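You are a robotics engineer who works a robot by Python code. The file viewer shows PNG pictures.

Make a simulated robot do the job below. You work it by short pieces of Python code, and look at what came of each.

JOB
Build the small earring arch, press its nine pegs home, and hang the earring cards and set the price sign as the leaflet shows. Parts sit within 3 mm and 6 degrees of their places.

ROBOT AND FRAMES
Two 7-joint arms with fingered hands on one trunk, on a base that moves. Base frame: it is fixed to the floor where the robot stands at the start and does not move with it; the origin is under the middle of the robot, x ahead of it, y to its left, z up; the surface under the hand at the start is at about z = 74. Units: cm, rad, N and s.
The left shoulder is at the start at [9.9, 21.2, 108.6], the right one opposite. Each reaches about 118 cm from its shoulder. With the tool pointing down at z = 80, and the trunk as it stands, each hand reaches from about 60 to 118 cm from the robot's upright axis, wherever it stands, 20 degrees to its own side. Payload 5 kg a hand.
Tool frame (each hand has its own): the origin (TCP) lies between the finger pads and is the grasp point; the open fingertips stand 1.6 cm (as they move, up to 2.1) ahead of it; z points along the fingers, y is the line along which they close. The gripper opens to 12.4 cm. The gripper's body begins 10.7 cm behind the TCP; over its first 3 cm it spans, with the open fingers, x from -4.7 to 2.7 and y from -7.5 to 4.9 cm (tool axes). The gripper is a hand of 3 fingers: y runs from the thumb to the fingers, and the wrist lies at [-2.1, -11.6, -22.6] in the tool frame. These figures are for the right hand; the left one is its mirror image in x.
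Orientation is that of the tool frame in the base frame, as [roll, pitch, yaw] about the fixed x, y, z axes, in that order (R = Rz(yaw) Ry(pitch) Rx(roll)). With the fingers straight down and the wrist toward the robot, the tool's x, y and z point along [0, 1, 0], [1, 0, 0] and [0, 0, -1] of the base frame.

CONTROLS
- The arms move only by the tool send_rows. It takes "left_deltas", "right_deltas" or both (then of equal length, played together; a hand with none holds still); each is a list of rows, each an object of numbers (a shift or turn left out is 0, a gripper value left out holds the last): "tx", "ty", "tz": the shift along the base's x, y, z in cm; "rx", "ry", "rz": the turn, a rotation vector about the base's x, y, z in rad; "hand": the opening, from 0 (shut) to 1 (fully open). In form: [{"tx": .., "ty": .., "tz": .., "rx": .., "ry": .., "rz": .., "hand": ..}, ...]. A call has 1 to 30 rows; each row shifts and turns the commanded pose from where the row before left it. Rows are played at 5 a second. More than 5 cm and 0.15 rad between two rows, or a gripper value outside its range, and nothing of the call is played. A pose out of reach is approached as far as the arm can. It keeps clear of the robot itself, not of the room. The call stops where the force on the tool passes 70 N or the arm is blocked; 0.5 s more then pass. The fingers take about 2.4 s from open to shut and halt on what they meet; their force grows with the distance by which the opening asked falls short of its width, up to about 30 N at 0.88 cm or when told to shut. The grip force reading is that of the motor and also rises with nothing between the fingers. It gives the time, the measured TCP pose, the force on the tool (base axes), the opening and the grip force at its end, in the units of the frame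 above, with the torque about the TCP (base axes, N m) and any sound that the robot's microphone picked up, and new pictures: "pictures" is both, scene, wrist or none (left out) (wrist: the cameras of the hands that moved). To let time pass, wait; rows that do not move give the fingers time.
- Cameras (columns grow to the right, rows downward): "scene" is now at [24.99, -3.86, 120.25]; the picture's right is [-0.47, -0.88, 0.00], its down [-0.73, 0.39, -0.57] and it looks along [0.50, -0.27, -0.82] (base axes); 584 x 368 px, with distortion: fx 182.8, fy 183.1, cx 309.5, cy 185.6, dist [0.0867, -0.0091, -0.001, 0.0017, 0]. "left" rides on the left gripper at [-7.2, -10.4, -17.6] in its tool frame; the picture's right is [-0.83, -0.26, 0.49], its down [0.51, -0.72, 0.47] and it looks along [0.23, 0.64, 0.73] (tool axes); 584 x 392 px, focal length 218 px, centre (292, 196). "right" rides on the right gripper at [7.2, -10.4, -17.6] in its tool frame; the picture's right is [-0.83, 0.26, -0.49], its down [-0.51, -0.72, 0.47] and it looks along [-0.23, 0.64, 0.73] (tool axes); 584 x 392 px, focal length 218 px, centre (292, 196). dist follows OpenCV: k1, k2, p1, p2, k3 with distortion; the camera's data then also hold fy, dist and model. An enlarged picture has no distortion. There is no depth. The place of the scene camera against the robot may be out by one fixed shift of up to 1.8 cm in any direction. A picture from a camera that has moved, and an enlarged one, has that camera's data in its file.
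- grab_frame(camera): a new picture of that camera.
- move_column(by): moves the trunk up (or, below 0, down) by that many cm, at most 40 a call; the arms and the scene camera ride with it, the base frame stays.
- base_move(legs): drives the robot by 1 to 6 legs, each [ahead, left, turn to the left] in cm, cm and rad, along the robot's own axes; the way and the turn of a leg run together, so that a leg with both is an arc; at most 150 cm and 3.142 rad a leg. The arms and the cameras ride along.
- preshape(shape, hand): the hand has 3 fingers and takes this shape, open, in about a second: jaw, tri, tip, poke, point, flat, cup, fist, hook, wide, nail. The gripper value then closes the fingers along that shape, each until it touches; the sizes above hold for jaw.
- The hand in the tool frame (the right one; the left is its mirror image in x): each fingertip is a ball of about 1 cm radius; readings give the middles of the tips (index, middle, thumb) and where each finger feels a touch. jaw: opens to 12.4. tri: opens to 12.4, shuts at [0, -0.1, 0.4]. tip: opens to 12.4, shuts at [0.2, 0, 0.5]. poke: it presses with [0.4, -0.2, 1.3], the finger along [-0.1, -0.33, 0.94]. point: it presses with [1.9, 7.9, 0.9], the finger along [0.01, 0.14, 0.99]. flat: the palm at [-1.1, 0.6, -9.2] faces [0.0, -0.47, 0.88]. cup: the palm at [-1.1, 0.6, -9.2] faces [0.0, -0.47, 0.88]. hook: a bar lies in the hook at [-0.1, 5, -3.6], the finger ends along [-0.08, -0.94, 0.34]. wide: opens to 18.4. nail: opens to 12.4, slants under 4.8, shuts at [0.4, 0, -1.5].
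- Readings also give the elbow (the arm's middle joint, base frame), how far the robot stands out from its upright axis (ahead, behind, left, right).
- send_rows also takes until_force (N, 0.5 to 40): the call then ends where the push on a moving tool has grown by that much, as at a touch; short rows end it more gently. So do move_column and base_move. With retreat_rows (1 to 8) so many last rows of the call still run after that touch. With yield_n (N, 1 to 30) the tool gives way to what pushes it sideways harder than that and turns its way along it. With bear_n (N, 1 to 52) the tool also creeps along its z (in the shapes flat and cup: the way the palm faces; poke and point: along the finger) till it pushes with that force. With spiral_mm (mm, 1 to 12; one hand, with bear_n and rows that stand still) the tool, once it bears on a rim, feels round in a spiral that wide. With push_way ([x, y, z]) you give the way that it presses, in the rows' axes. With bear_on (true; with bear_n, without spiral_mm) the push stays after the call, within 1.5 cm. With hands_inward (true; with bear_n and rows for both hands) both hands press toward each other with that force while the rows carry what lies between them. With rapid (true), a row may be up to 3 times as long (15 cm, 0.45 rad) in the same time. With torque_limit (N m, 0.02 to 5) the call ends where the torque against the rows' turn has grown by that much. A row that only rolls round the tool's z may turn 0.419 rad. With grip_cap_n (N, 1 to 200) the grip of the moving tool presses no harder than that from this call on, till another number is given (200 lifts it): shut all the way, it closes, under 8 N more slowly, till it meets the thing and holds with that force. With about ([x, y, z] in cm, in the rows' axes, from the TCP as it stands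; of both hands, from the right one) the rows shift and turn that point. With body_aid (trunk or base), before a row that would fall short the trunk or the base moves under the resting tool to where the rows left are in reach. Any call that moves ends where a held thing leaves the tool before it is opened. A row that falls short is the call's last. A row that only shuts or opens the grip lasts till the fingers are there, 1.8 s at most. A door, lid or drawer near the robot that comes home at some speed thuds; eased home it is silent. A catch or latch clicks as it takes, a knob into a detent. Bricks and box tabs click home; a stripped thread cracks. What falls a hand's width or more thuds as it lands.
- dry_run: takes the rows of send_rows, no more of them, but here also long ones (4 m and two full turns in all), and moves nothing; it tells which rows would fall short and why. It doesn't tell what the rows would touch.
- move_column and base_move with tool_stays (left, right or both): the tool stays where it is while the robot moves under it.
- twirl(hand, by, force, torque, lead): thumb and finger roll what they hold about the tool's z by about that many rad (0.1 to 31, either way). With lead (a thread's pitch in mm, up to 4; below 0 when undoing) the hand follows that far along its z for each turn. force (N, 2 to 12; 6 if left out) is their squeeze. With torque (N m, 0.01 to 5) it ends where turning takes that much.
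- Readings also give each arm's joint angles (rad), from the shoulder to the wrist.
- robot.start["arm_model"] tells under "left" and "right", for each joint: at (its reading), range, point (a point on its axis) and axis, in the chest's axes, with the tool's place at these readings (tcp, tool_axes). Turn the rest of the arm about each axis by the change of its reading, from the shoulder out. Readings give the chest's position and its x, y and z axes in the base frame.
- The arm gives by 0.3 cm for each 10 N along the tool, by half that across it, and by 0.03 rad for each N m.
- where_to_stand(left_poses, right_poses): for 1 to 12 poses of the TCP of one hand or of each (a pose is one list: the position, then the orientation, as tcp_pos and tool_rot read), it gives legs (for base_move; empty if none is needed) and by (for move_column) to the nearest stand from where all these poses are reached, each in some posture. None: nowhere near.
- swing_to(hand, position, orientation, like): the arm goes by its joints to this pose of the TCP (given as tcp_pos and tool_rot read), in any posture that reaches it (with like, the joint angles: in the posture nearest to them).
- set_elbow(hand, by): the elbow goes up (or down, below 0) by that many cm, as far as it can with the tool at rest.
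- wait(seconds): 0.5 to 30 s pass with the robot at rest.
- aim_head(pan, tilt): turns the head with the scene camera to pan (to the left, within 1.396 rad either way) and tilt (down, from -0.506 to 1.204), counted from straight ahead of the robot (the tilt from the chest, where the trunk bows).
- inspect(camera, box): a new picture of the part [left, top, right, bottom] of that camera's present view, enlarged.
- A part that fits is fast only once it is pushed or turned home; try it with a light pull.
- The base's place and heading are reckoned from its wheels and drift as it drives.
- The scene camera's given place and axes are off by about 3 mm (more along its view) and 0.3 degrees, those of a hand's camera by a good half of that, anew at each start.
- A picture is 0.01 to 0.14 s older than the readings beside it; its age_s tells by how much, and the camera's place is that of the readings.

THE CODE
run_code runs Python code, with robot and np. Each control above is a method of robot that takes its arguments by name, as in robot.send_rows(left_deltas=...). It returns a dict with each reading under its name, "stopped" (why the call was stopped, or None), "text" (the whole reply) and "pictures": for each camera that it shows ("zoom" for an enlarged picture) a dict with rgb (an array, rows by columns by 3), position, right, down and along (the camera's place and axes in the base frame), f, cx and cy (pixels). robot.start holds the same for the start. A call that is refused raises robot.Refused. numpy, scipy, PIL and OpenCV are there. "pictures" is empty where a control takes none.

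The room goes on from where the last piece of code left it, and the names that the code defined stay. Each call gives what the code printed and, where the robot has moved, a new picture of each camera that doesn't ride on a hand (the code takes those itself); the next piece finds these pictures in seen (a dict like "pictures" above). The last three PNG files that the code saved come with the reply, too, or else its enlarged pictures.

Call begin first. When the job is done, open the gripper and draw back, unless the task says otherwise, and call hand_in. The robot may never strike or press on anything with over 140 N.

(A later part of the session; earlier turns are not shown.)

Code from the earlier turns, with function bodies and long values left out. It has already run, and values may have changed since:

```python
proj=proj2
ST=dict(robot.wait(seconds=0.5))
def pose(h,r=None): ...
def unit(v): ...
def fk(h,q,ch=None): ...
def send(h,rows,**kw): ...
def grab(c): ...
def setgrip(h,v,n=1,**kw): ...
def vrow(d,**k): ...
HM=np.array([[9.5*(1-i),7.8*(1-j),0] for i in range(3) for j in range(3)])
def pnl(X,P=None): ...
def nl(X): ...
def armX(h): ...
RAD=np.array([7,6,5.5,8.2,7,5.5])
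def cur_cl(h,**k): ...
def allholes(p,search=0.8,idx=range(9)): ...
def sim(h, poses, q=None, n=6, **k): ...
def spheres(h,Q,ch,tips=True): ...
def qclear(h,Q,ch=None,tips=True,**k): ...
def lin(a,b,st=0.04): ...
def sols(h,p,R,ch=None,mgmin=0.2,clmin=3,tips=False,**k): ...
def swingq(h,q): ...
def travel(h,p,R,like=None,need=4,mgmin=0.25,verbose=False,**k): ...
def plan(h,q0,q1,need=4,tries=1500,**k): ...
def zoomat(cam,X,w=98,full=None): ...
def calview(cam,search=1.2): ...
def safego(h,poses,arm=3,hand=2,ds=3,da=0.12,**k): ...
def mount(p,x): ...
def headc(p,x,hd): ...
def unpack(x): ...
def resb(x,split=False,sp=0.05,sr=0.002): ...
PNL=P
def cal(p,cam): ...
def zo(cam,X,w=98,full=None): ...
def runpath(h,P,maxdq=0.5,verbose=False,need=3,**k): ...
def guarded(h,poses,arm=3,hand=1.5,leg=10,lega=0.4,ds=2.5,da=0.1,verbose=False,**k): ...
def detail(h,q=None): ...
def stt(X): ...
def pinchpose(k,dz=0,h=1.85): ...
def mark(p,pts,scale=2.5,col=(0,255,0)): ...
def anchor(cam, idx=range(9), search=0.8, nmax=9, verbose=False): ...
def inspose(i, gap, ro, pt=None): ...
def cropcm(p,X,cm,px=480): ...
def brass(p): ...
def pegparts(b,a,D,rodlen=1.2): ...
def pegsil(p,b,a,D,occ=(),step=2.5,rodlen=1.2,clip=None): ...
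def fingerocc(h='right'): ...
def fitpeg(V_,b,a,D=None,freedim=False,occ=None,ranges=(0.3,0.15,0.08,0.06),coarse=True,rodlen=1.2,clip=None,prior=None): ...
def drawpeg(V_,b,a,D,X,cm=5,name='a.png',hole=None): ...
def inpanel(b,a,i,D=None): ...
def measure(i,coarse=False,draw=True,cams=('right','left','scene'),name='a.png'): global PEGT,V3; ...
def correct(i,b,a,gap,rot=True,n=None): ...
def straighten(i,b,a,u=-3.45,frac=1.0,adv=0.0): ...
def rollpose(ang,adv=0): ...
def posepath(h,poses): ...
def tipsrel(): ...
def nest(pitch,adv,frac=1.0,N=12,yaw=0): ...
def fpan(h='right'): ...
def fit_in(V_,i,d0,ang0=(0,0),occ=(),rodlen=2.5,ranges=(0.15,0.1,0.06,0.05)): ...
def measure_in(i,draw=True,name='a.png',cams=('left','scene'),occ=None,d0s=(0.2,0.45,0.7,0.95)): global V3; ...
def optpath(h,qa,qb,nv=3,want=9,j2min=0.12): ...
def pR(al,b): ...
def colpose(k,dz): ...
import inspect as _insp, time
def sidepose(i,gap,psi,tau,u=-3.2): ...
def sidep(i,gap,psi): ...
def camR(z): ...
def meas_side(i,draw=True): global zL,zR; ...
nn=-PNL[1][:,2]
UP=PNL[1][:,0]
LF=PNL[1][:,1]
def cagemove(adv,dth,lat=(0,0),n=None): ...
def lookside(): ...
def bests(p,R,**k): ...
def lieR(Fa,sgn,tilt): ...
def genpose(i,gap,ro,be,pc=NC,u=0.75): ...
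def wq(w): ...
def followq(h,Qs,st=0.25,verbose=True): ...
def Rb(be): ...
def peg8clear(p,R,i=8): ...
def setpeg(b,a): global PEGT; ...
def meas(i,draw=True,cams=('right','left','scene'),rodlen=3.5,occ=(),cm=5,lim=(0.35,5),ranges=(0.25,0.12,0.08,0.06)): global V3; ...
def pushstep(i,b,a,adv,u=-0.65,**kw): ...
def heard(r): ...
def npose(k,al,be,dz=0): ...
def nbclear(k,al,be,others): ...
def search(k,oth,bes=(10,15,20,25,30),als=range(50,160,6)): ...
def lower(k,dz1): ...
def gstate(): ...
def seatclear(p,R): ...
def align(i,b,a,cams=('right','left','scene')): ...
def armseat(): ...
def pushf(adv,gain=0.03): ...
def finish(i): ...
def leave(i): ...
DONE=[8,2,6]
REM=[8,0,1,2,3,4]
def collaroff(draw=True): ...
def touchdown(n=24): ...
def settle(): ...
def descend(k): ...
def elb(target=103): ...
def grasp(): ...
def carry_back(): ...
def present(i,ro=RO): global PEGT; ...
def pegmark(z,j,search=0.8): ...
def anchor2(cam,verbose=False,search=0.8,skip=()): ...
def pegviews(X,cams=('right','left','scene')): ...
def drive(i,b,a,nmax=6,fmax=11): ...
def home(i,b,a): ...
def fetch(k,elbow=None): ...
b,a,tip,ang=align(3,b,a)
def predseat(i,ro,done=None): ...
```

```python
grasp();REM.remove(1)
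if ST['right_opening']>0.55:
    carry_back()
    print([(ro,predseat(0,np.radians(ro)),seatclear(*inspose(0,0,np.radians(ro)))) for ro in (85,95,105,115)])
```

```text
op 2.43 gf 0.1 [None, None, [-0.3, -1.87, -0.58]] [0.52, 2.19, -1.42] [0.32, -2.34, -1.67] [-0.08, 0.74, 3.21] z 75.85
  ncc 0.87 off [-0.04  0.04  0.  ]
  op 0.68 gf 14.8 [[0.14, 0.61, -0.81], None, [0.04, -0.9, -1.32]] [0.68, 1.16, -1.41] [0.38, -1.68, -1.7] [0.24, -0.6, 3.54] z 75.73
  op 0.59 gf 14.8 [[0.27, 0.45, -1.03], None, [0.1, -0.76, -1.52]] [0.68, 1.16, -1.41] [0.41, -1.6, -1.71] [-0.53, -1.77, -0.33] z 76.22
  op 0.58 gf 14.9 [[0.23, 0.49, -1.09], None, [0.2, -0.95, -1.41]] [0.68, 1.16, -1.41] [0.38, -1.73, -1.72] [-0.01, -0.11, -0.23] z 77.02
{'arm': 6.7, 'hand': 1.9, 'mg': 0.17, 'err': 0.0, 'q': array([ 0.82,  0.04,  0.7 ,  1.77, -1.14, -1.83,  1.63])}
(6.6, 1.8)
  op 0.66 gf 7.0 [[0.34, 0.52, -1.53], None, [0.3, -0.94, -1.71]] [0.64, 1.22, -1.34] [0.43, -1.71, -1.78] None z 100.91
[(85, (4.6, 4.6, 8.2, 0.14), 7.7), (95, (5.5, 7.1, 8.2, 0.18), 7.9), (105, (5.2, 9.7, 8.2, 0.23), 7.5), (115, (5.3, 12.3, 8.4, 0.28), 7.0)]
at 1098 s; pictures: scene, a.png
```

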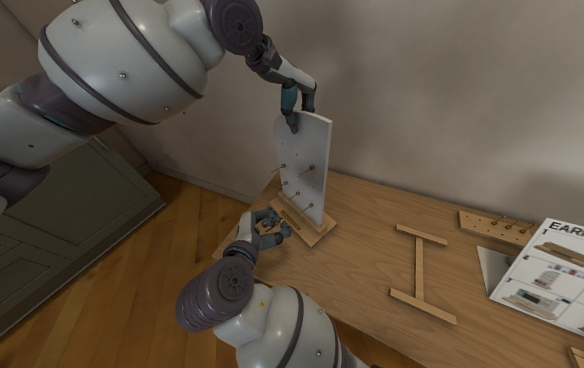

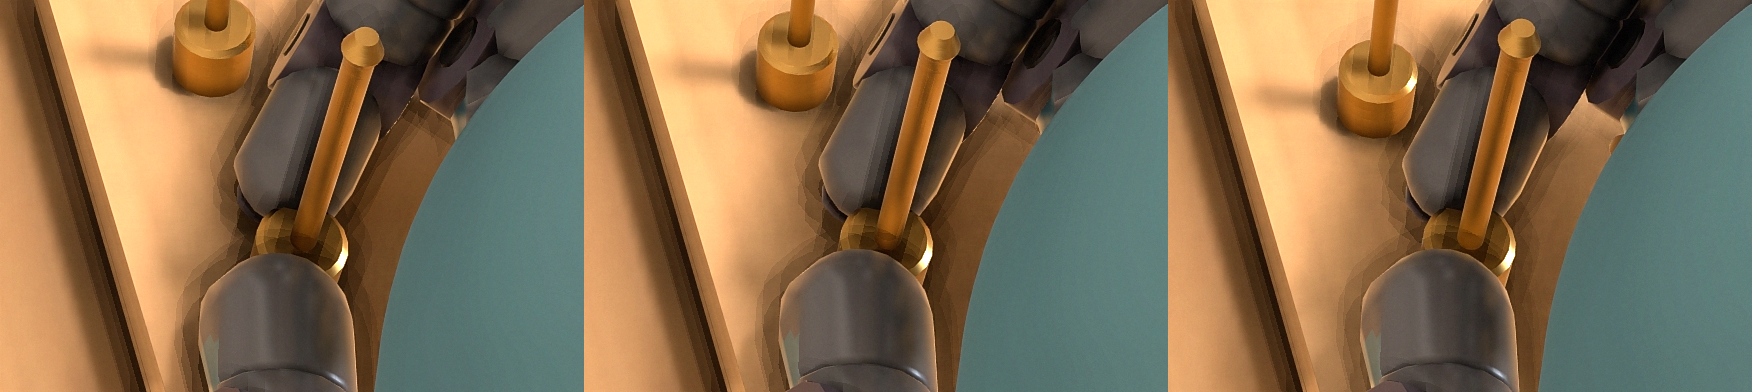

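```python
PEGT=dict(a=unit(np.array([-0.41,-0.03,0.91])),b=np.array([-0.27,-0.15,-0.6]))
ro=np.radians(100)
guarded('right',[inspose(0,9,ro)],pegs=False,hand=1.0,verbose=True);print(armseat(),predseat(0,ro))
if predseat(0,ro)[0]>1.5:
    b,a,tip,ang=present(0,ro)
```

```text
[ 0.58 -0.02 -1.    2.16 -0.9  -1.72 -0.46] (8.0, 14.2) pred 9.5
   [ 0.72 -0.02 -0.99  2.06 -0.81 -1.67 -0.35] (10.5, 12.0) pred 8.5
   [ 0.9  -0.01 -1.    1.93 -0.71 -1.65 -0.21] (11.1, 10.1) pred 11.3
7.7 (2.9, 8.6, 3.8, 0.36)
seat [8.9, 8.0, 8.0, 8.0, 8.0]
  op 0.7 gf 6.9 [[0.43, 0.53, -1.49], None, [0.42, -0.86, -1.69]] [0.64, 1.22, -1.34] [0.43, -1.71, -1.78] None z 108.98
armseat 3.9
  tip up 0.078 left -0.178 gap 1.423 tilt [ 0.4 -2.4] res 0.015 n [178, 219, 103] dev 0.23 2.8 True
at 1103 s; pictures: scene, a.png
```

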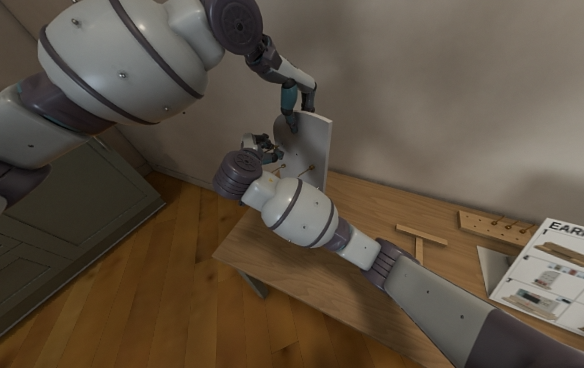

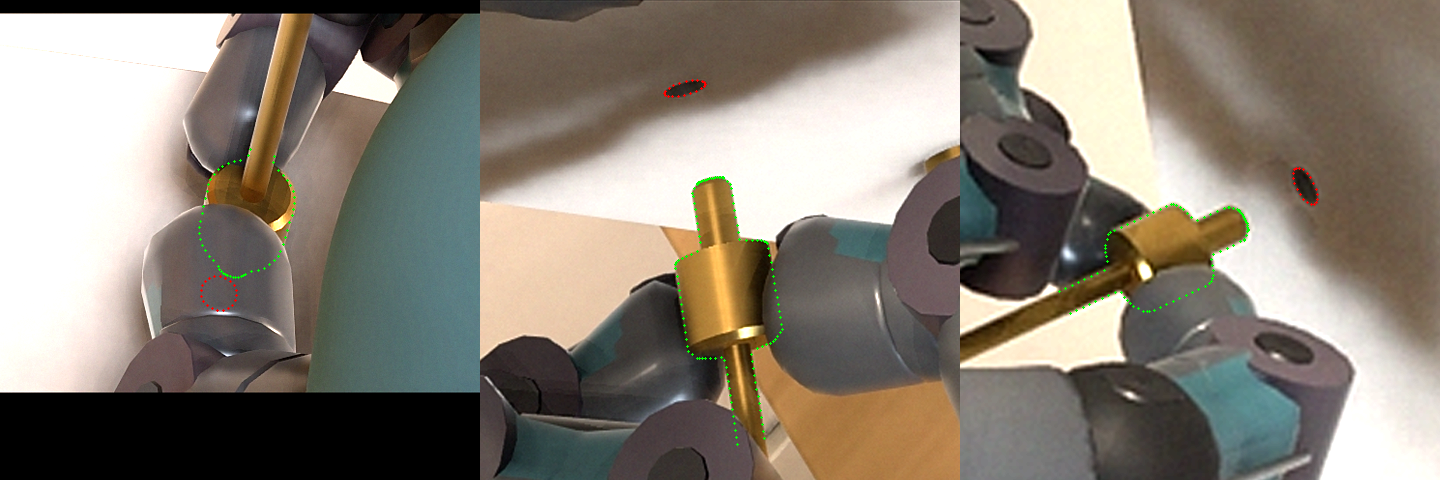

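```python
b,a,tip,ang=align(0,b,a);print(armseat(),cur_cl('right',pegs=False))
```

```text
tip up 0.043 left -0.058 gap 0.519 tilt [-0.2  0.1] res 0.012 n [178, 202, 86] dev 0.18 0.4 True
  tip up 0.083 left 0.018 gap 0.073 tilt [0.2 0.1] res 0.016 n [180, 207, 87] dev 0.26 0.2 True
F [-0.1  0.2  1.5] 7.0
  tip up -0.006 left 0.004 gap -0.102 tilt [ 2.7 -0.2] res 0.012 n [185, 190, 64] dev 0.17 2.5 True
3.4 (4.0, 2.0)
at 1107 s; pictures: scene, a.png
```

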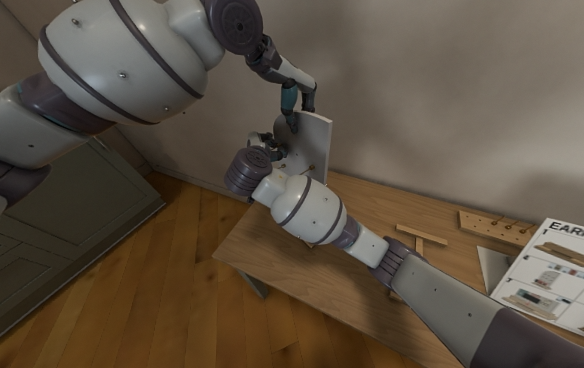

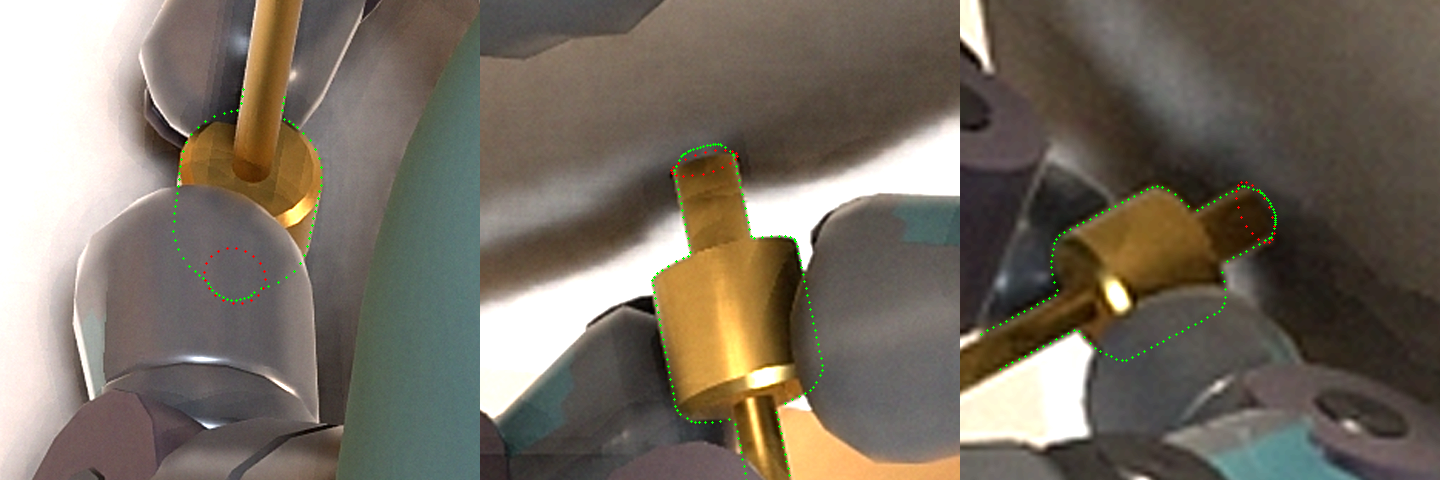

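```python
home(0,b,a);print(armseat())
```

```text
F [-0.8  0.1  3.1] 14.6 0.64 [[0.32, 0.46, -1.3], None, [0.18, -0.8, -1.59]] []
  tip up 0.059 left 0.279 gap -0.449 tilt [0.8 3.2] res 0.017 n [164, 74, 59] dev 0.18 3.9 True
F [-0.8  3.7  5.2] 14.7 0.64 [[0.29, 0.51, -1.23], None, [0.25, -0.84, -1.64]] []
  tip up 0.080 left 0.384 gap -0.675 tilt [1.3 5.7] res 0.021 n [157, 88, 58] dev 0.09 2.5 False
Traceback (most recent call last):
  File "code221", line 1, in <module>
    home(0,b,a);print(armseat())
    ~~~~^^^^^^^
  File "code211", line 8, in home
    b,a,tip,hd=drive(i,b,a)
               ~~~~~^^^^^^^
  File "code211", line 4, in drive
    b,a,tip,ang=meas(i,rodlen=4.0,lim=(0.45,6))
                ~~~~^^^^^^^^^^^^^^^^^^^^^^^^^^^
  File "code179", line 11, in meas
    if not ok: raise RuntimeError('doubtful fit')
               ^^^^^^^^^^^^^^^^^^^^^^^^^^^^^^^^^^
RuntimeError: doubtful fit
at 1111 s; pictures: scene, a.png
```

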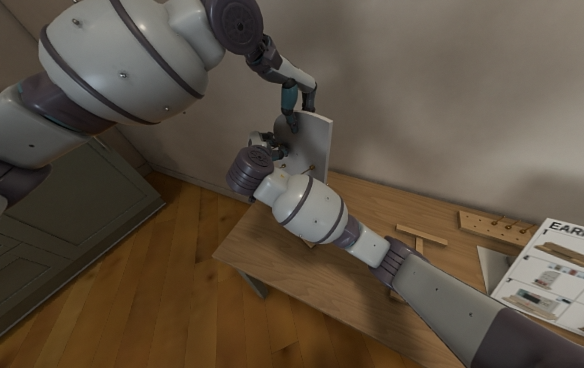

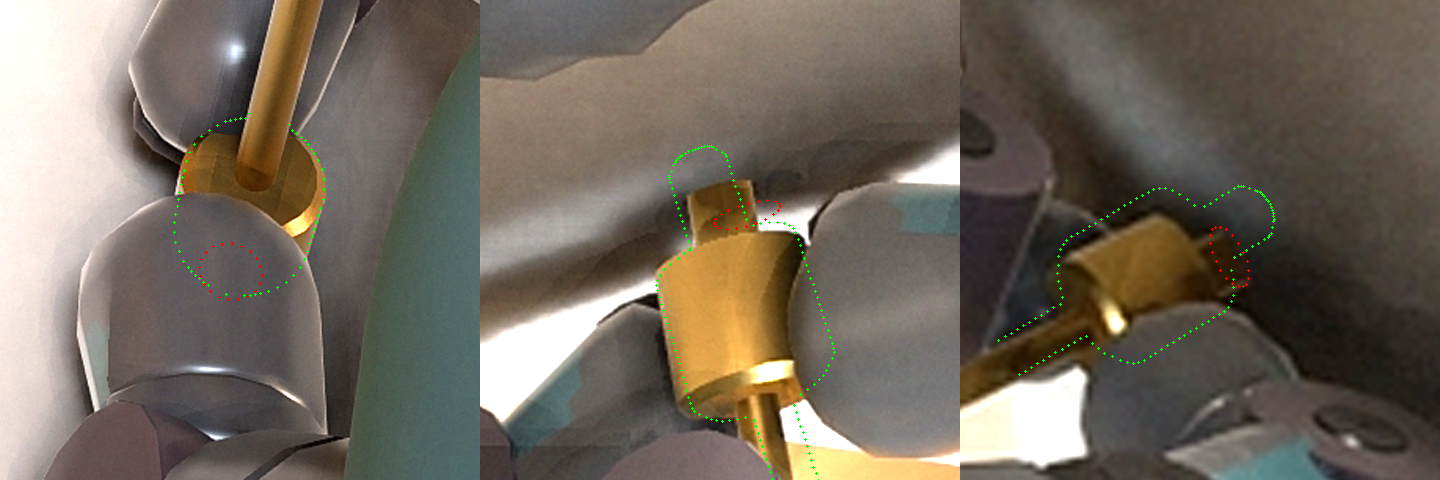

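```python
SKIP=()
def pegviews(X,cams=('right','left','scene')):
    V_={};p,R=pose('right');tipw=p+R@(PEGT['b']+PEGT['a'])
    skip=[i for i in range(9) if i not in DONE and np.linalg.norm(tipw-pnl(HM[i]))<0.9]+list(SKIP)
    for cam in cams:
        o=anchor2(cam,skip=skip,verbose=VERB)
        if o is None: print('no anchor',cam);continue
        V_[cam]=mount(zo(cam,X,full=o[1]),o[0])
    return V_
VERB=True;SKIP=(0,)
PEGT=dict(a=unit(np.array([-0.43,-0.06,0.9])),b=np.array([-0.2,-0.2,-0.7]))
b,a,dep,tilt=measure_in(0,occ=(),d0s=(0.3,0.45,0.6));VERB=False
```

```text
left [-0.166, -0.012, -0.839, 0.019, 0.013, 0.031] [(1, [0.002, 0.006]), (4, [-0.008, -0.007]), (2, [-0.39, -0.232]), (5, [0.01, 0.004])]
scene [-0.054, -0.063, 0.172, 0.0, 0.002, -0.001] [(1, [0.001, 0.003]), (2, [-0.014, -0.02]), (3, [0.002, -0.003])]
  IN depth 0.370 tilt [-5.1  4.9] off [0.01 0.01] inliers 26.0
at 1111 s; pictures: a.png
```

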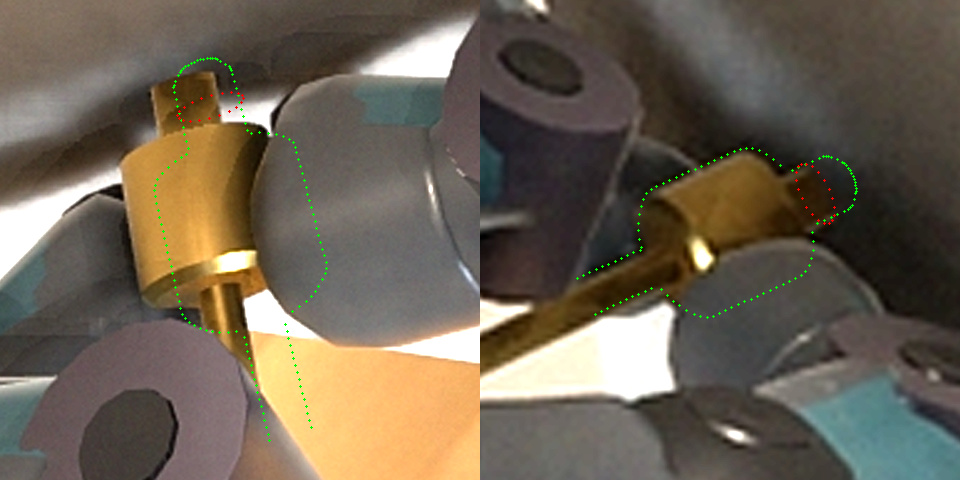

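```python
import itertools
def anchor2(cam,verbose=False,search=0.8,skip=()):
    full=grab(cam);obs=[];opn=[i for i in range(9) if i not in DONE];seenf=set()
    for i in opn+DONE:
        if i in seenf or i in skip: continue
        X=pnl(HM[i]+[0,0,0.7 if i in DONE else 0]);uv=proj(cal(full,cam),X)[0]
        if not(12<uv[0]<572 and 12<uv[1]<full['rgb'].shape[0]-12) or (X-full['position'])@full['along']<3: continue
        z=zo(cam,X,full=full)
        for j,o in allholes(z,search,[j for j in opn if j not in seenf and j not in skip]).items(): obs.append((z,j,pnl(HM[j]),o[0],0.01));seenf.add(j)
        for j in DONE:
            if j in seenf or j in skip: continue
            u_=proj(z,pnl(HM[j]+[0,0,0.7]))[0]
            if not(40<u_[0]<544 and 40<u_[1]<z['rgb'].shape[0]-40): continue
            o=pegmark(z,j,search)
            if o: obs.append((z,j,o[0],o[1],0.02));seenf.add(j)
    if len(obs)<2: return None
    def f(x): return np.concatenate([np.concatenate([(proj(mount(z,x),X)[0]-uv)*np.linalg.norm(X-z['position'])/z['f']/sg for z,i,X,uv,sg in obs]),x[:3]/0.2,x[3:]/0.006])
    r0=f(np.zeros(6));h_=np.array([0.01]*3+[0.0003]*3);J=np.column_stack([(f(np.eye(6)[k]*h_[k])-r0)/h_[k] for k in range(6)]);n=len(obs);best_=None
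    for nd in range(0,min(3,n-1)):
        for drop in itertools.combinations(range(n),nd):
            keep=np.ones(len(r0),bool)
            for d_ in drop: keep[2*d_:2*d_+2]=False
            x=-np.linalg.lstsq(J[keep],r0[keep],rcond=None)[0];cost=((J[keep]@x+r0[keep])**2).sum()+16*nd
            if best_ is None or cost<best_[0]: best_=(cost,x,drop)
    cost,x,drop=best_;res_=f(x)
    if verbose: print(cam,np.round(x,3).tolist(),'cost',round(cost,1),'drop',[obs[d_][1] for d_ in drop],[(o[1],np.round(res_[2*k:2*k+2]*o[4],3).tolist()) for k,o in enumerate(obs)])
    return x,full
VERB=True
b,a,dep,tilt=measure_in(0,occ=(),d0s=(0.3,0.45,0.6));VERB=False;setpeg(b,a)
b,a,tip,ang=meas(0,rodlen=4.0,lim=(0.45,6))
```

```text
left [-0.031, -0.219, 0.112, -0.003, 0.002, 0.0] cost 18.0 drop [5] [(1, [0.001, -0.002]), (4, [0.001, 0.003]), (2, [-0.004, -0.001]), (5, [0.385, 0.261])]
scene [-0.068, -0.089, 0.182, -0.0, 0.002, -0.001] cost 2.2 drop [] [(1, [0.002, 0.004]), (2, [-0.01, -0.013]), (3, [0.001, -0.002])]
  IN depth 0.392 tilt [ 0.  -0.8] off [-0.   -0.01] inliers 73.0
  tip up 0.004 left 0.035 gap -0.403 tilt [0.2 1.2] res 0.019 n [175, 141, 55] dev 0.02 2.1 True
at 1111 s; pictures: a.png
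```

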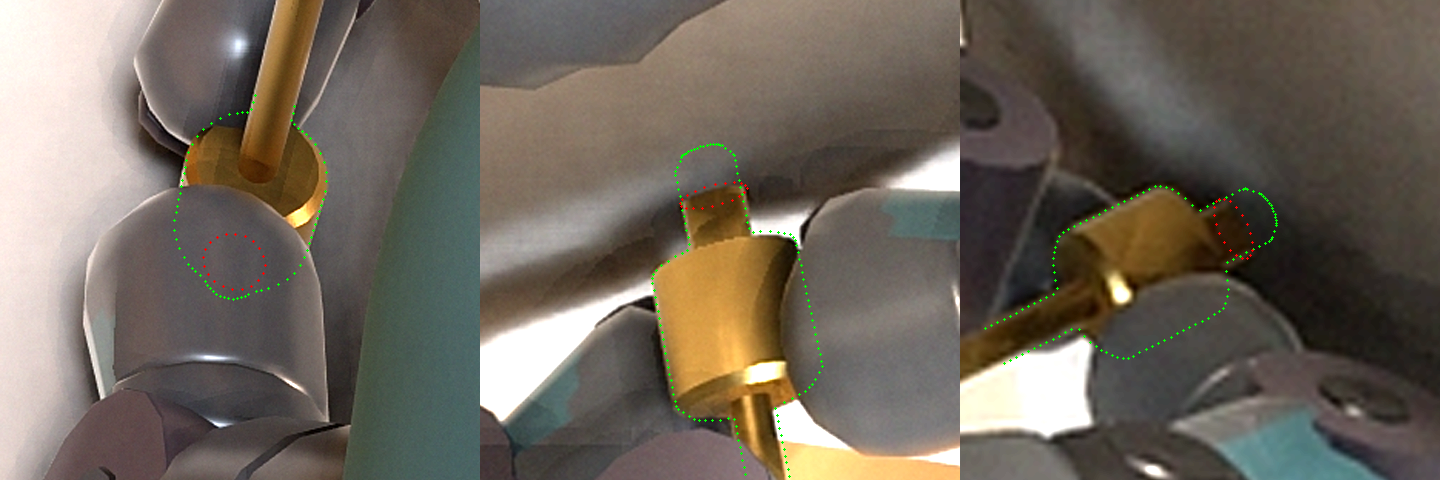

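```python
def pushstep(i,b,a,adv,u=-0.65,**kw):
    X=b+a*u;v=PNL[1].T@(X-pnl(HM[i]));f=fpan();lat=np.clip(-v[:2]*0.8+f[:2]*0.008,-0.08,0.08);d=lat[0]*UP+lat[1]*LF+nn*adv;n=max(2,int(round(adv/0.05)))
    r=send('right',[vrow(d/n)]*n+[{},{},{}]);print('F',fpan(),ST['right_grip_force'],ST['right_opening'],heard(r));return r
exec(_insp.getsource(meas).replace('e<0.02','e<0.028'))
home(0,b,a);print(armseat());SKIP=()
```

```text
F [-1.1  1.6  7.1] 15.7 0.65 []
  tip up 0.029 left 0.125 gap -0.493 tilt [0.8 2.3] res 0.021 n [171, 131, 54] dev 0.10 1.4 True
F [-1.2  0.9  8.2] 14.9 0.7 []
  tip up 0.026 left 0.102 gap -0.584 tilt [0.9 2.6] res 0.016 n [175, 127, 51] dev 0.08 0.2 True
F [-1.5  0.5 10.1] 15.0 0.76 []
  tip up -0.018 left -0.008 gap -0.621 tilt [-0.2  0.1] res 0.013 n [180, 126, 49] dev 0.14 2.8 True
eased [-1.1  0.8  2.9]
open 1.88 [-0.1  0.4  2.3]
mid [-0.47 -0.06  1.27]
mid [-0.04  0.19  2.88] 0.48 [None, None, [-0.09, -0.6, -0.76]] [-0.1 -0.1  0.2]
[ 0.3 -1.7  4.9] []
[ 0.4 -2.2  8.1] []
[ 0.5 -1.8  9.1] ['heard: snap']
[ 0.4 -2.4 10.6]
[0.1 0.3 1. ] []
  IN depth 0.930 tilt [-0.9  1.2] off [ 0.   -0.01] inliers 134.0
6.8
at 1131 s; pictures: scene, a.png
```

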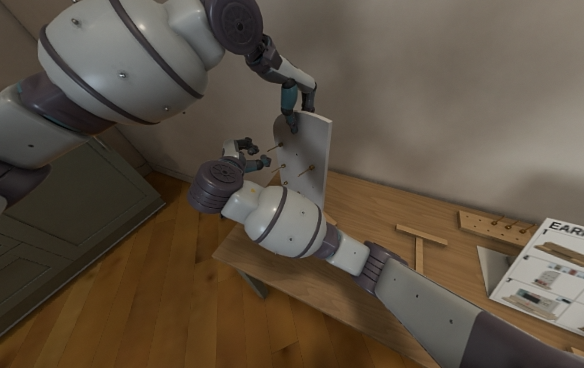

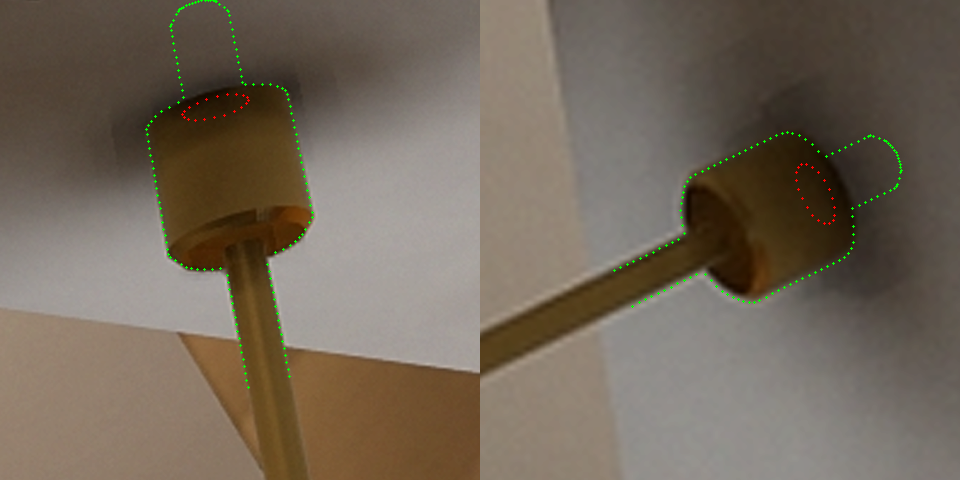

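```python
def mid(i):
    p,R=pose('right');F=np.array(ST['right_fingertips']);return PNL[1].T@(p+R@(F[0]+F[2])/2-pnl(HM[i]))
def presson(fmax=15,n=8):
    for k in range(n):
        f=fpan();st=0.3 if f[2]<9 else 0.15
        r=send('right',[vrow(nn*st/4+(UP*f[0]+LF*f[1])*0.004)]*4+[{},{}]);f=fpan();print(f,heard(r))
        if f[2]>fmax-1: break
def repress(i):
    v=mid(i);print(v);send('right',[vrow((nn*(v[2]-2.5)-UP*(v[0]+0.1)-LF*v[1])/12)]*12+[{}],until_force=3)
    setgrip('right',0.04,2);print(mid(i),fpan());presson();return leave(i)
DONE.remove(0);SKIP=(0,);VERB=True
repress(0);DONE.append(0);SKIP=();VERB=False
```

```text
[-0.05  0.08  9.19]
[-0.19  0.03  2.64] [ 0.2 -0.3  0.5]
[ 0.3 -1.4  5.4] []
[ 0.9 -1.4  8.6] []
[-0.4 -1.2 12.2] []
[ 1.1 -1.3 14.8] []
STOP: stopped in row 5 (right hand): the held thing left the tool; the commanded pose is now the measured one
[-0.  -0.   0.6] []
left [0.052, -0.228, 0.069, -0.005, 0.002, 0.002] cost 2.6 drop [] [(1, [0.001, -0.003]), (4, [0.0, 0.003]), (2, [-0.003, -0.002])]
scene [-0.087, -0.178, 0.037, -0.003, 0.002, 0.007] cost 14.5 drop [] [(1, [-0.001, 0.006]), (4, [-0.015, -0.001]), (2, [0.022, -0.043]), (3, [0.031, 0.001]), (5, [0.002, 0.007]), (6, [0.013, -0.009])]
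  IN depth 0.946 tilt [0.9 0.3] off [0. 0.] inliers 130.0
at 1146 s; pictures: scene, a.png
```

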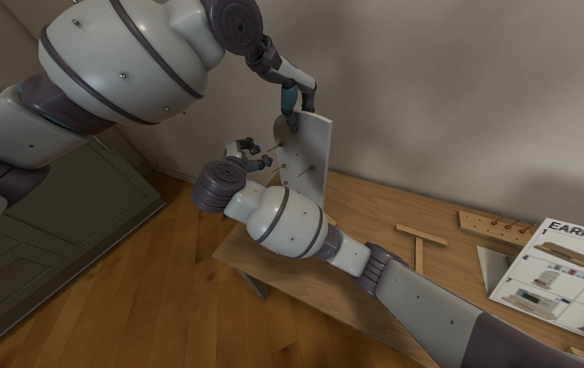

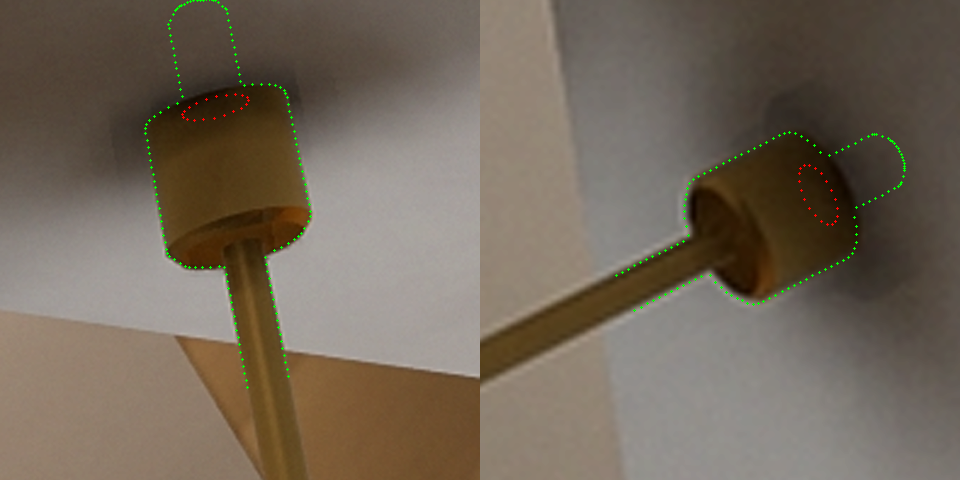

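```python
fetch(2)
```

```text
nb 0.91 {'arm': 6.8, 'hand': 2.0, 'mg': 0.21, 'err': 0.0, 'q': array([ 0.76,  0.15,  0.83,  1.29, -0.99, -1.5 ,  1.95])}
   [ 0.81  0.07  0.75  1.67 -1.09 -1.75  1.7 ] (10.6, 3.2) pred 10.6
   [ 0.79  0.11  0.78  1.55 -1.04 -1.68  1.78] (8.7, 3.8) pred 8.7
   [ 0.79  0.15  0.82  1.42 -1.   -1.59  1.83] (7.1, 2.0) pred 6.8
{'arm': 6.8, 'hand': 2.0, 'mg': 0.43, 'err': 0.0, 'q': array([ 0.76,  0.15,  0.84,  1.28, -0.99, -1.5 ,  1.95])}
(7.0, 2.1)
  touch True [None, None, [-0.33, -1.73, -0.58]] ballz 77.41
  ncc 0.84 off [ 0.36 -0.17  0.  ]
  touch True [None, None, [-0.15, -1.71, -0.6]] ballz 77.36
  ncc 0.93 off [ 0.02 -0.04  0.  ]
at 1179 s; pictures: scene, a.png
```

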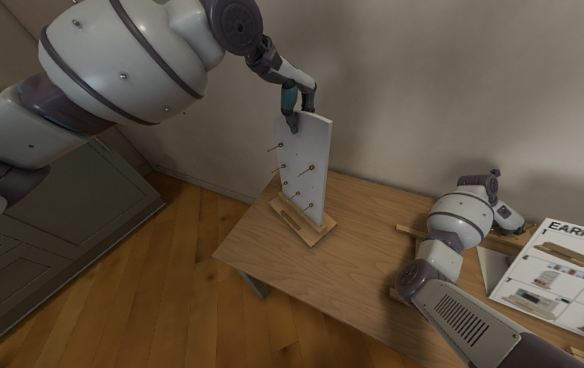

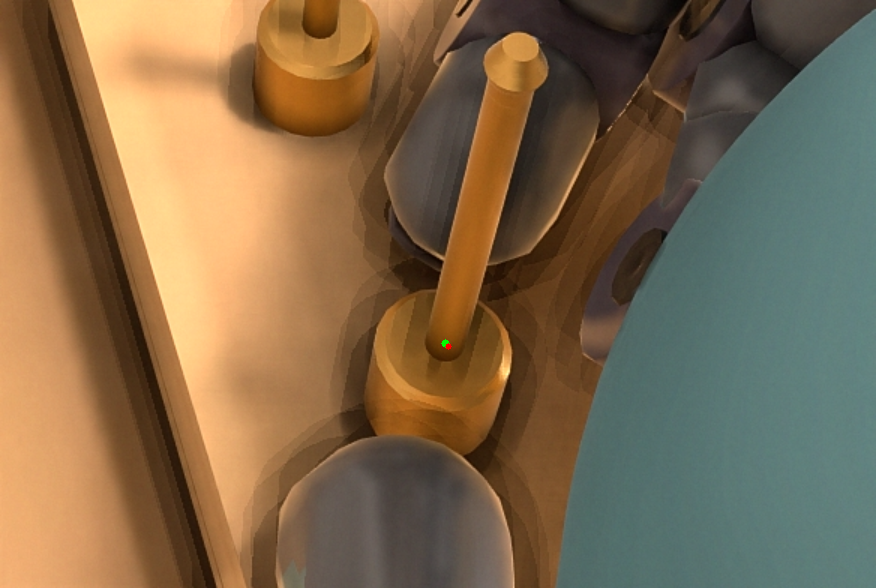

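```python
grasp();REM.remove(2)
import shutil;shutil.copy('a.png','b.png')
if ST['right_opening']>0.55:
    carry_back()
    print([(ro,predseat(4,np.radians(ro)),seatclear(*inspose(4,0,np.radians(ro)))) for ro in (65,72,85,100,110)])
    b,a,tip,ang=present(4,np.radians(72))
```

```text
op 2.37 gf 0.0 [None, None, [-0.32, -1.89, -0.56]] [0.55, 2.15, -1.43] [0.34, -2.2, -1.75] [0.59, 0.29, 3.05] z 75.72
  ncc 0.93 off [-0.01 -0.03  0.  ]
  op 0.73 gf 14.3 [[0.15, 0.63, -1.05], None, [0.18, -0.87, -1.41]] [0.57, 1.2, -1.41] [0.26, -1.51, -1.68] [-0.66, -0.2, 3.76] z 75.79
  op 0.72 gf 6.7 [[0.3, 0.52, -1.2], None, [0.19, -0.85, -1.61]] [0.57, 1.2, -1.41] [0.23, -1.68, -1.68] [-1.13, -0.11, -0.75] z 76.05
  op 0.77 gf 6.8 [[0.31, 0.5, -1.27], None, [0.42, -0.93, -1.53]] [0.57, 1.2, -1.41] [0.38, -1.82, -1.61] [-0.03, 0.04, -0.29] z 76.82
{'arm': 6.6, 'hand': 1.7, 'mg': 0.18, 'err': 0.0, 'q': array([ 0.82,  0.04,  0.7 ,  1.77, -1.14, -1.83,  1.63])}
(6.6, 1.7)
  op 0.73 gf 6.7 [[0.28, 0.48, -1.27], None, [0.28, -0.87, -1.54]] [0.57, 1.2, -1.41] [0.43, -1.68, -1.72] None z 100.67
[(65, (5.1, 11.7, 8.9, 0.23), 1.4), (72, (5.8, 13.4, 8.9, 0.27), 1.2), (85, (7.3, 16.9, 7.9, 0.3), 0.7), (100, (8.1, 21.1, 7.3, 0.29), 1.1), (110, (9.2, 23.8, 7.0, 0.29), 1.9)]
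seat [4.7, 2.5, 1.8, 1.2, 1.1]
  op 0.74 gf 6.6 [[0.32, 0.52, -1.42], None, [0.31, -0.9, -1.53]] [0.57, 1.2, -1.41] [0.43, -1.68, -1.72] None z 99.45
armseat 6.8
  tip up -0.108 left -0.381 gap 1.360 tilt [-2.8 -0.8] res 0.012 n [174, 191, 49] dev 0.27 3.1 True
at 1216 s; pictures: scene, b.png, a.png
```

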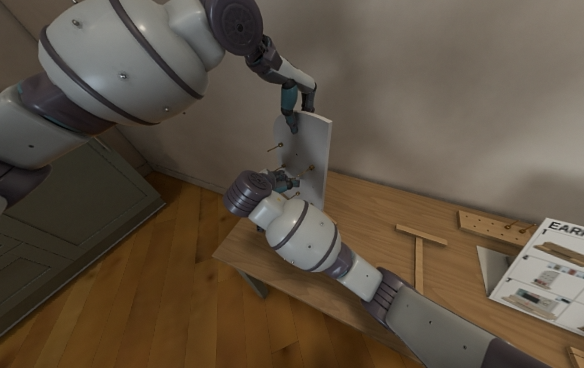

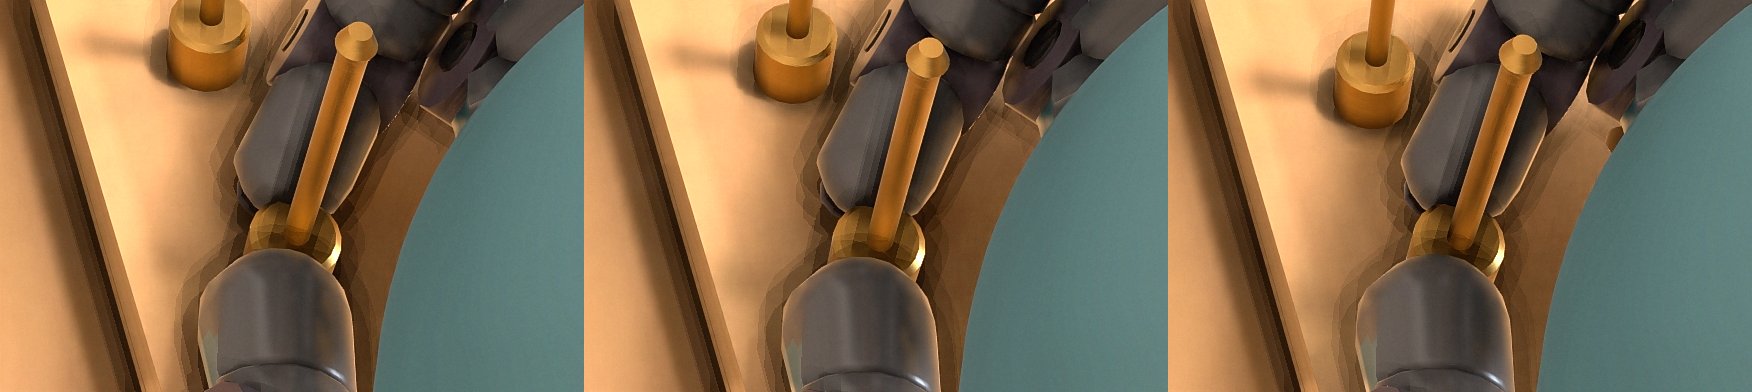

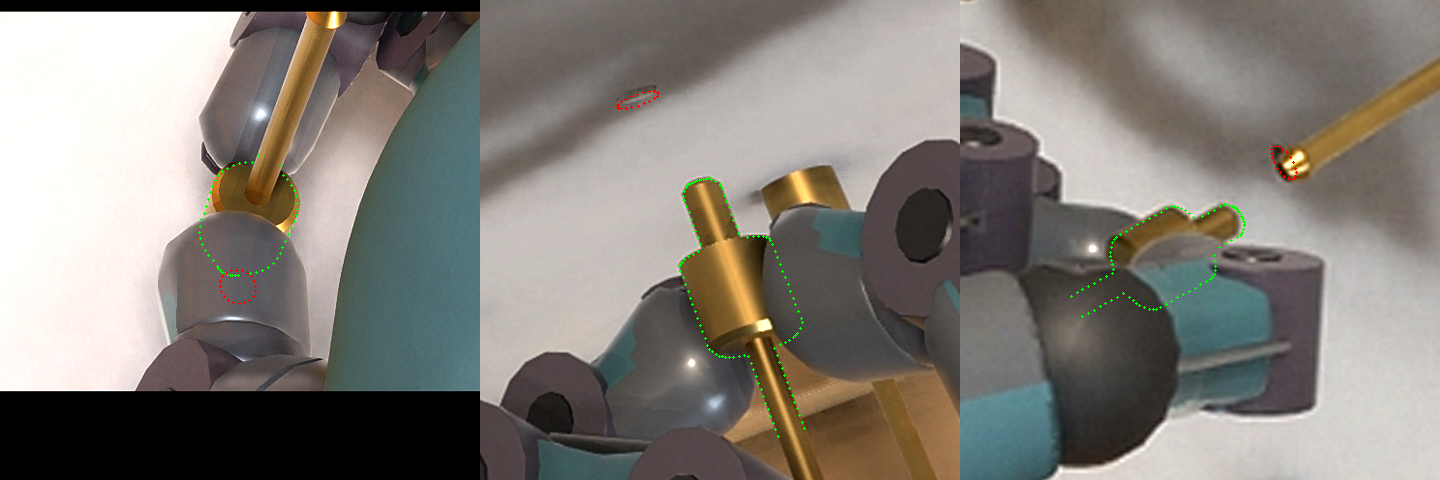

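```python
P_=dict(PEGT)
guarded('right',[inspose(4,8,np.radians(72)),inspose(4,8,np.radians(110)),inspose(4,2.2,np.radians(110))],pegs=False,hand=1.0);gstate()
VERB=True
b,a,tip,ang=meas(4,rodlen=4.0,cm=8,lim=(0.5,8),ranges=(0.3,0.15,0.08,0.06));VERB=False
```

```text
op 0.75 gf 6.7 [[0.4, 0.53, -1.4], None, [0.46, -0.97, -1.69]] [0.57, 1.2, -1.41] [0.43, -1.68, -1.72] None z 99.83
right [0.122, -0.052, 0.06, -0.002, -0.002, 0.001] cost 4.4 drop [] [(5, [-0.001, -0.006]), (8, [0.01, 0.012]), (2, [0.005, 0.008]), (6, [0.008, -0.01]), (7, [-0.018, -0.007]), (3, [-0.006, 0.02])]
left [0.184, -0.241, 0.112, -0.005, 0.0, 0.002] cost 3.8 drop [] [(1, [0.003, -0.002]), (4, [-0.002, 0.004]), (2, [-0.004, -0.003])]
scene [-0.06, -0.198, 0.035, -0.003, 0.002, 0.007] cost 14.1 drop [] [(1, [-0.001, 0.008]), (2, [0.021, -0.044]), (3, [0.018, 0.012]), (0, [-0.002, -0.022]), (5, [-0.008, 0.009]), (8, [0.007, -0.016])]
  tip up 0.175 left -0.089 gap 1.279 tilt [ 0.5 -1.2] res 0.015 n [176, 149, 90] dev 0.18 1.3 True
at 1221 s; pictures: scene, a.png
```

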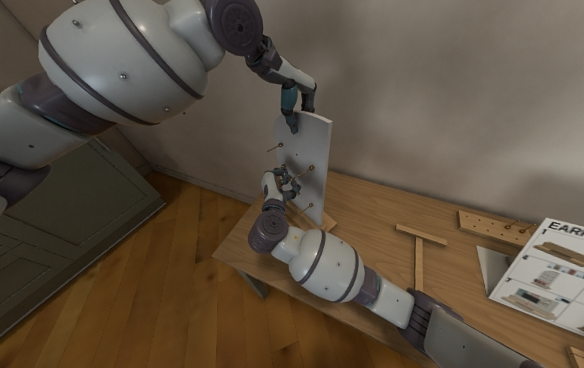

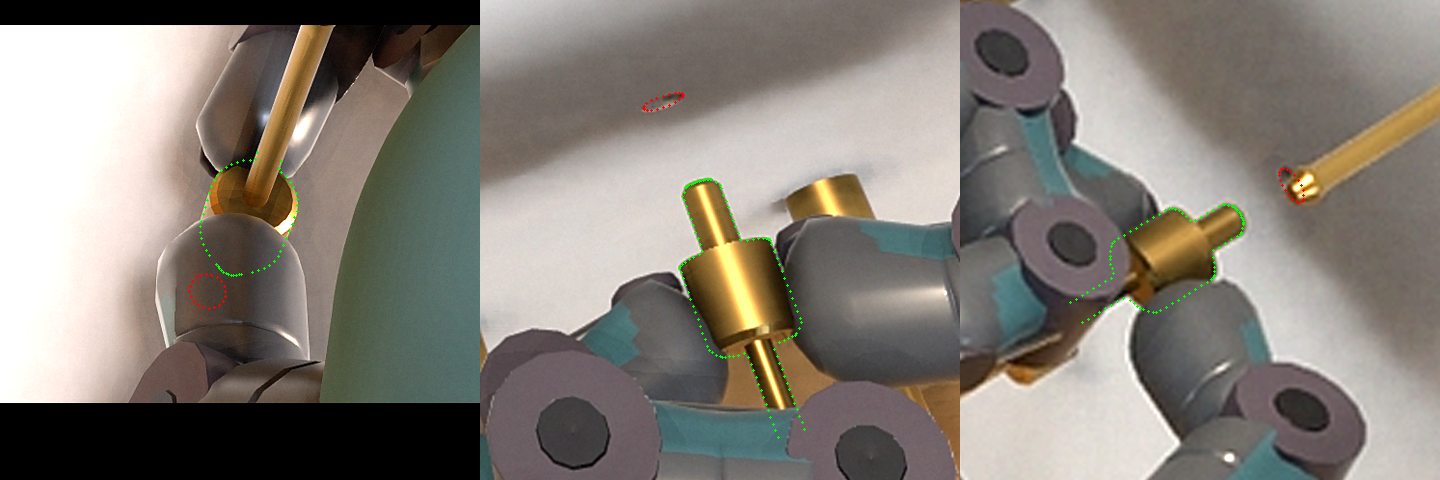

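```python
LASTL=None
src=_insp.getsource(anchor2)
src=src.replace("    def f(x): return np.concatenate([np.concatenate([","    xp=np.zeros(6);sp=np.array([0.2]*3+[0.006]*3)\n    if cam=='left' and LASTL is not None:\n        f0=cal(full,cam);xp=least_squares(lambda x:np.concatenate([(mount(f0,x)['position']-LASTL['position']),30*(camR(mount(f0,x))-camR(LASTL)).ravel()]),np.zeros(6)).x;sp=np.array([0.07]*3+[0.002]*3)\n    def f(x): return np.concatenate([np.concatenate([").replace("x[:3]/0.2,x[3:]/0.006])","(x-xp)/sp])").replace("    return x,full","    if cam=='left' and len(obs)-len(drop)>=3: globals()['LASTL']=mount(cal(full,cam),x)\n    return x,full")
exec(src)
VERB=True;anchor2('left',True)
b,a,tip,ang=align(4,b,a);VERB=False
```

```text
left [0.173, -0.251, 0.12, -0.005, 0.001, 0.002] cost 4.0 drop [] [(1, [0.003, -0.002]), (4, [-0.001, 0.004]), (2, [-0.004, -0.003])]
right [0.206, 0.081, 0.144, -0.002, -0.001, 0.003] cost 6.9 drop [] [(5, [-0.003, -0.005]), (8, [0.014, 0.014]), (2, [0.004, 0.011]), (6, [0.004, -0.013]), (7, [-0.021, -0.009]), (3, [-0.009, 0.021])]
left [0.174, -0.28, 0.165, -0.005, 0.001, 0.003] cost 0.1 drop [] [(1, [0.0, 0.001]), (2, [-0.002, 0.004])]
scene [0.096, -0.253, -0.008, -0.004, -0.0, 0.006] cost 11.3 drop [] [(1, [-0.001, 0.006]), (2, [0.028, -0.039]), (0, [0.009, -0.003]), (5, [-0.009, 0.007]), (8, [0.013, -0.004])]
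  tip up 0.039 left 0.071 gap 0.620 tilt [-0.2 -0.3] res 0.015 n [178, 143, 81] dev 0.11 0.1 True
right [0.169, -0.066, -0.022, -0.004, -0.002, 0.002] cost 5.8 drop [] [(5, [0.001, -0.009]), (8, [0.005, 0.018]), (2, [0.005, 0.013]), (6, [0.009, -0.01]), (7, [-0.013, -0.005]), (3, [-0.004, 0.021])]
left [0.18, -0.257, 0.141, -0.005, 0.001, 0.002] cost 0.1 drop [] [(1, [0.0, 0.0]), (2, [-0.001, 0.005])]
scene [0.014, -0.179, -0.002, -0.003, 0.001, 0.006] cost 7.5 drop [] [(1, [-0.002, 0.007]), (2, [0.015, -0.035]), (0, [0.011, -0.01]), (5, [-0.005, 0.006]), (8, [0.009, -0.005])]
  tip up -0.001 left -0.009 gap 0.121 tilt [0.1 0. ] res 0.015 n [176, 143, 77] dev 0.06 0.4 True
F [-0.4 -1.8  0.9] 7.0
right [0.2, 0.026, 0.031, -0.003, -0.002, 0.002] cost 6.0 drop [] [(5, [0.001, -0.01]), (8, [0.007, 0.017]), (2, [0.003, 0.016]), (6, [0.008, -0.01]), (7, [-0.017, -0.003]), (3, [-0.007, 0.019])]
left [0.174, -0.272, 0.143, -0.005, 0.001, 0.002] cost 0.0 drop [] [(1, [0.0, 0.001]), (2, [-0.002, 0.004])]
scene [0.004, -0.209, 0.023, -0.003, 0.001, 0.007] cost 8.6 drop [] [(1, [0.002, 0.007]), (2, [0.017, -0.032]), (0, [0.006, -0.009]), (5, [-0.01, 0.004]), (8, [0.019, 0.001])]
  tip up 0.036 left 0.005 gap -0.092 tilt [ 1.3 -2.7] res 0.016 n [184, 128, 56] dev 0.13 3.0 True
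at 1225 s; pictures: scene, a.png
```

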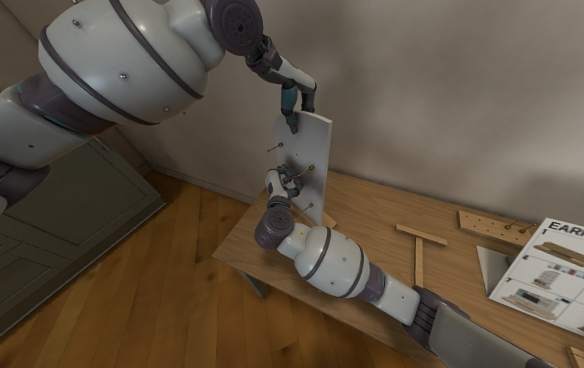

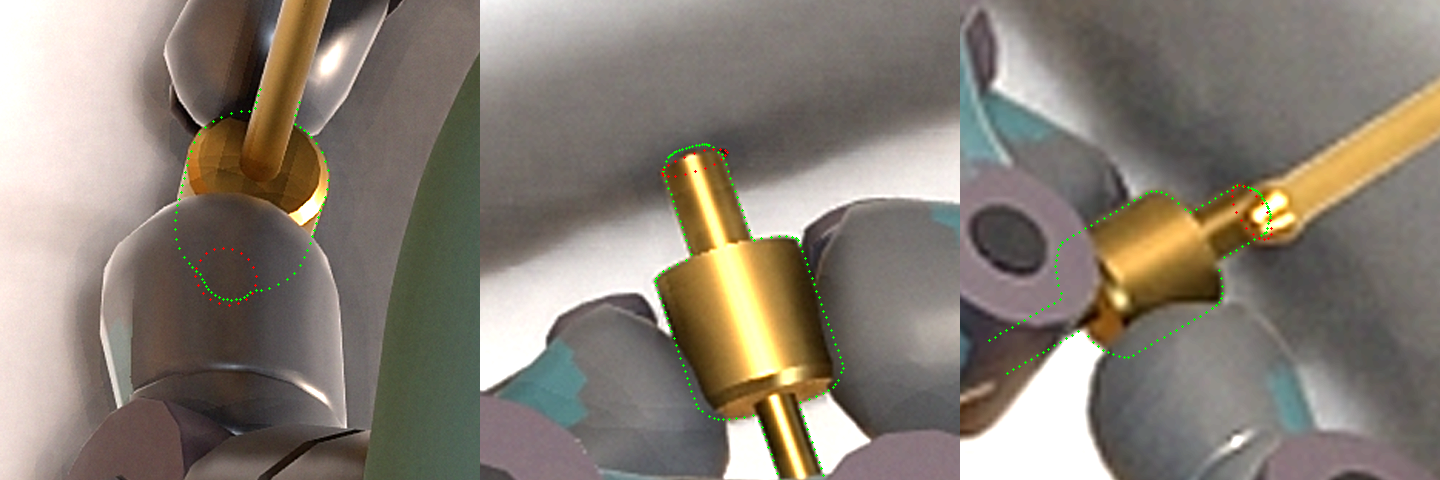

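```python
exec(_insp.getsource(finish).replace("if ok: r=send('right',[vrow(nn*0.07)]*2+[{},{}]);print(fpan())","if ok: presson(14.5,4)"))
home(4,b,a);print(armseat())
```

```text
F [0.8 1.8 2.7] 15.0 0.74 []
  tip up 0.029 left -0.003 gap -0.301 tilt [ 0.7 -2.4] res 0.015 n [182, 112, 49] dev 0.08 0.7 True
F [0.6 4.1 5.2] 14.7 0.74 []
  tip up 0.032 left -0.008 gap -0.410 tilt [-0. -2.] res 0.015 n [184, 108, 43] dev 0.18 0.8 True
F [0.7 2.5 7.4] 15.1 0.79 []
  tip up 0.032 left -0.008 gap -0.478 tilt [-0.9 -2.3] res 0.015 n [189, 109, 36] dev 0.13 0.9 True
F [0.3 1.2 8.4] 14.8 0.84 []
  tip up 0.032 left 0.016 gap -0.566 tilt [-0.9  1.2] res 0.022 n [179, 80, 48] dev 0.17 3.4 True
F [ 0.   1.  10.6] 14.9 0.86 []
  tip up 0.029 left -0.009 gap -0.723 tilt [-1.1  0.7] res 0.018 n [178, 72, 44] dev 0.31 0.6 True
eased [2.2 0.6 1.6]
open 2.06 [0.8 0.6 1.4]
mid [-0.46 -0.05  1.1 ]
mid [-0.19  0.12  3.04] 0.44 None [-0.1  0.1  0.1]
[-0.5 -0.2  0.2] []
[ 0.4 -1.3  2.9] []
[ 0.7 -2.5  7.5] []
[ 1.5 -3.5 10.6] ['heard: snap']
[ 1.1 -2.2 12.1] []
[-1.5 -2.4 14.5] []
[ 0.3 -0.3  0.1] []
  IN depth 0.975 tilt [0.8 0. ] off [0.   0.01] inliers 104.0
15.6
at 1253 s; pictures: scene, a.png
```

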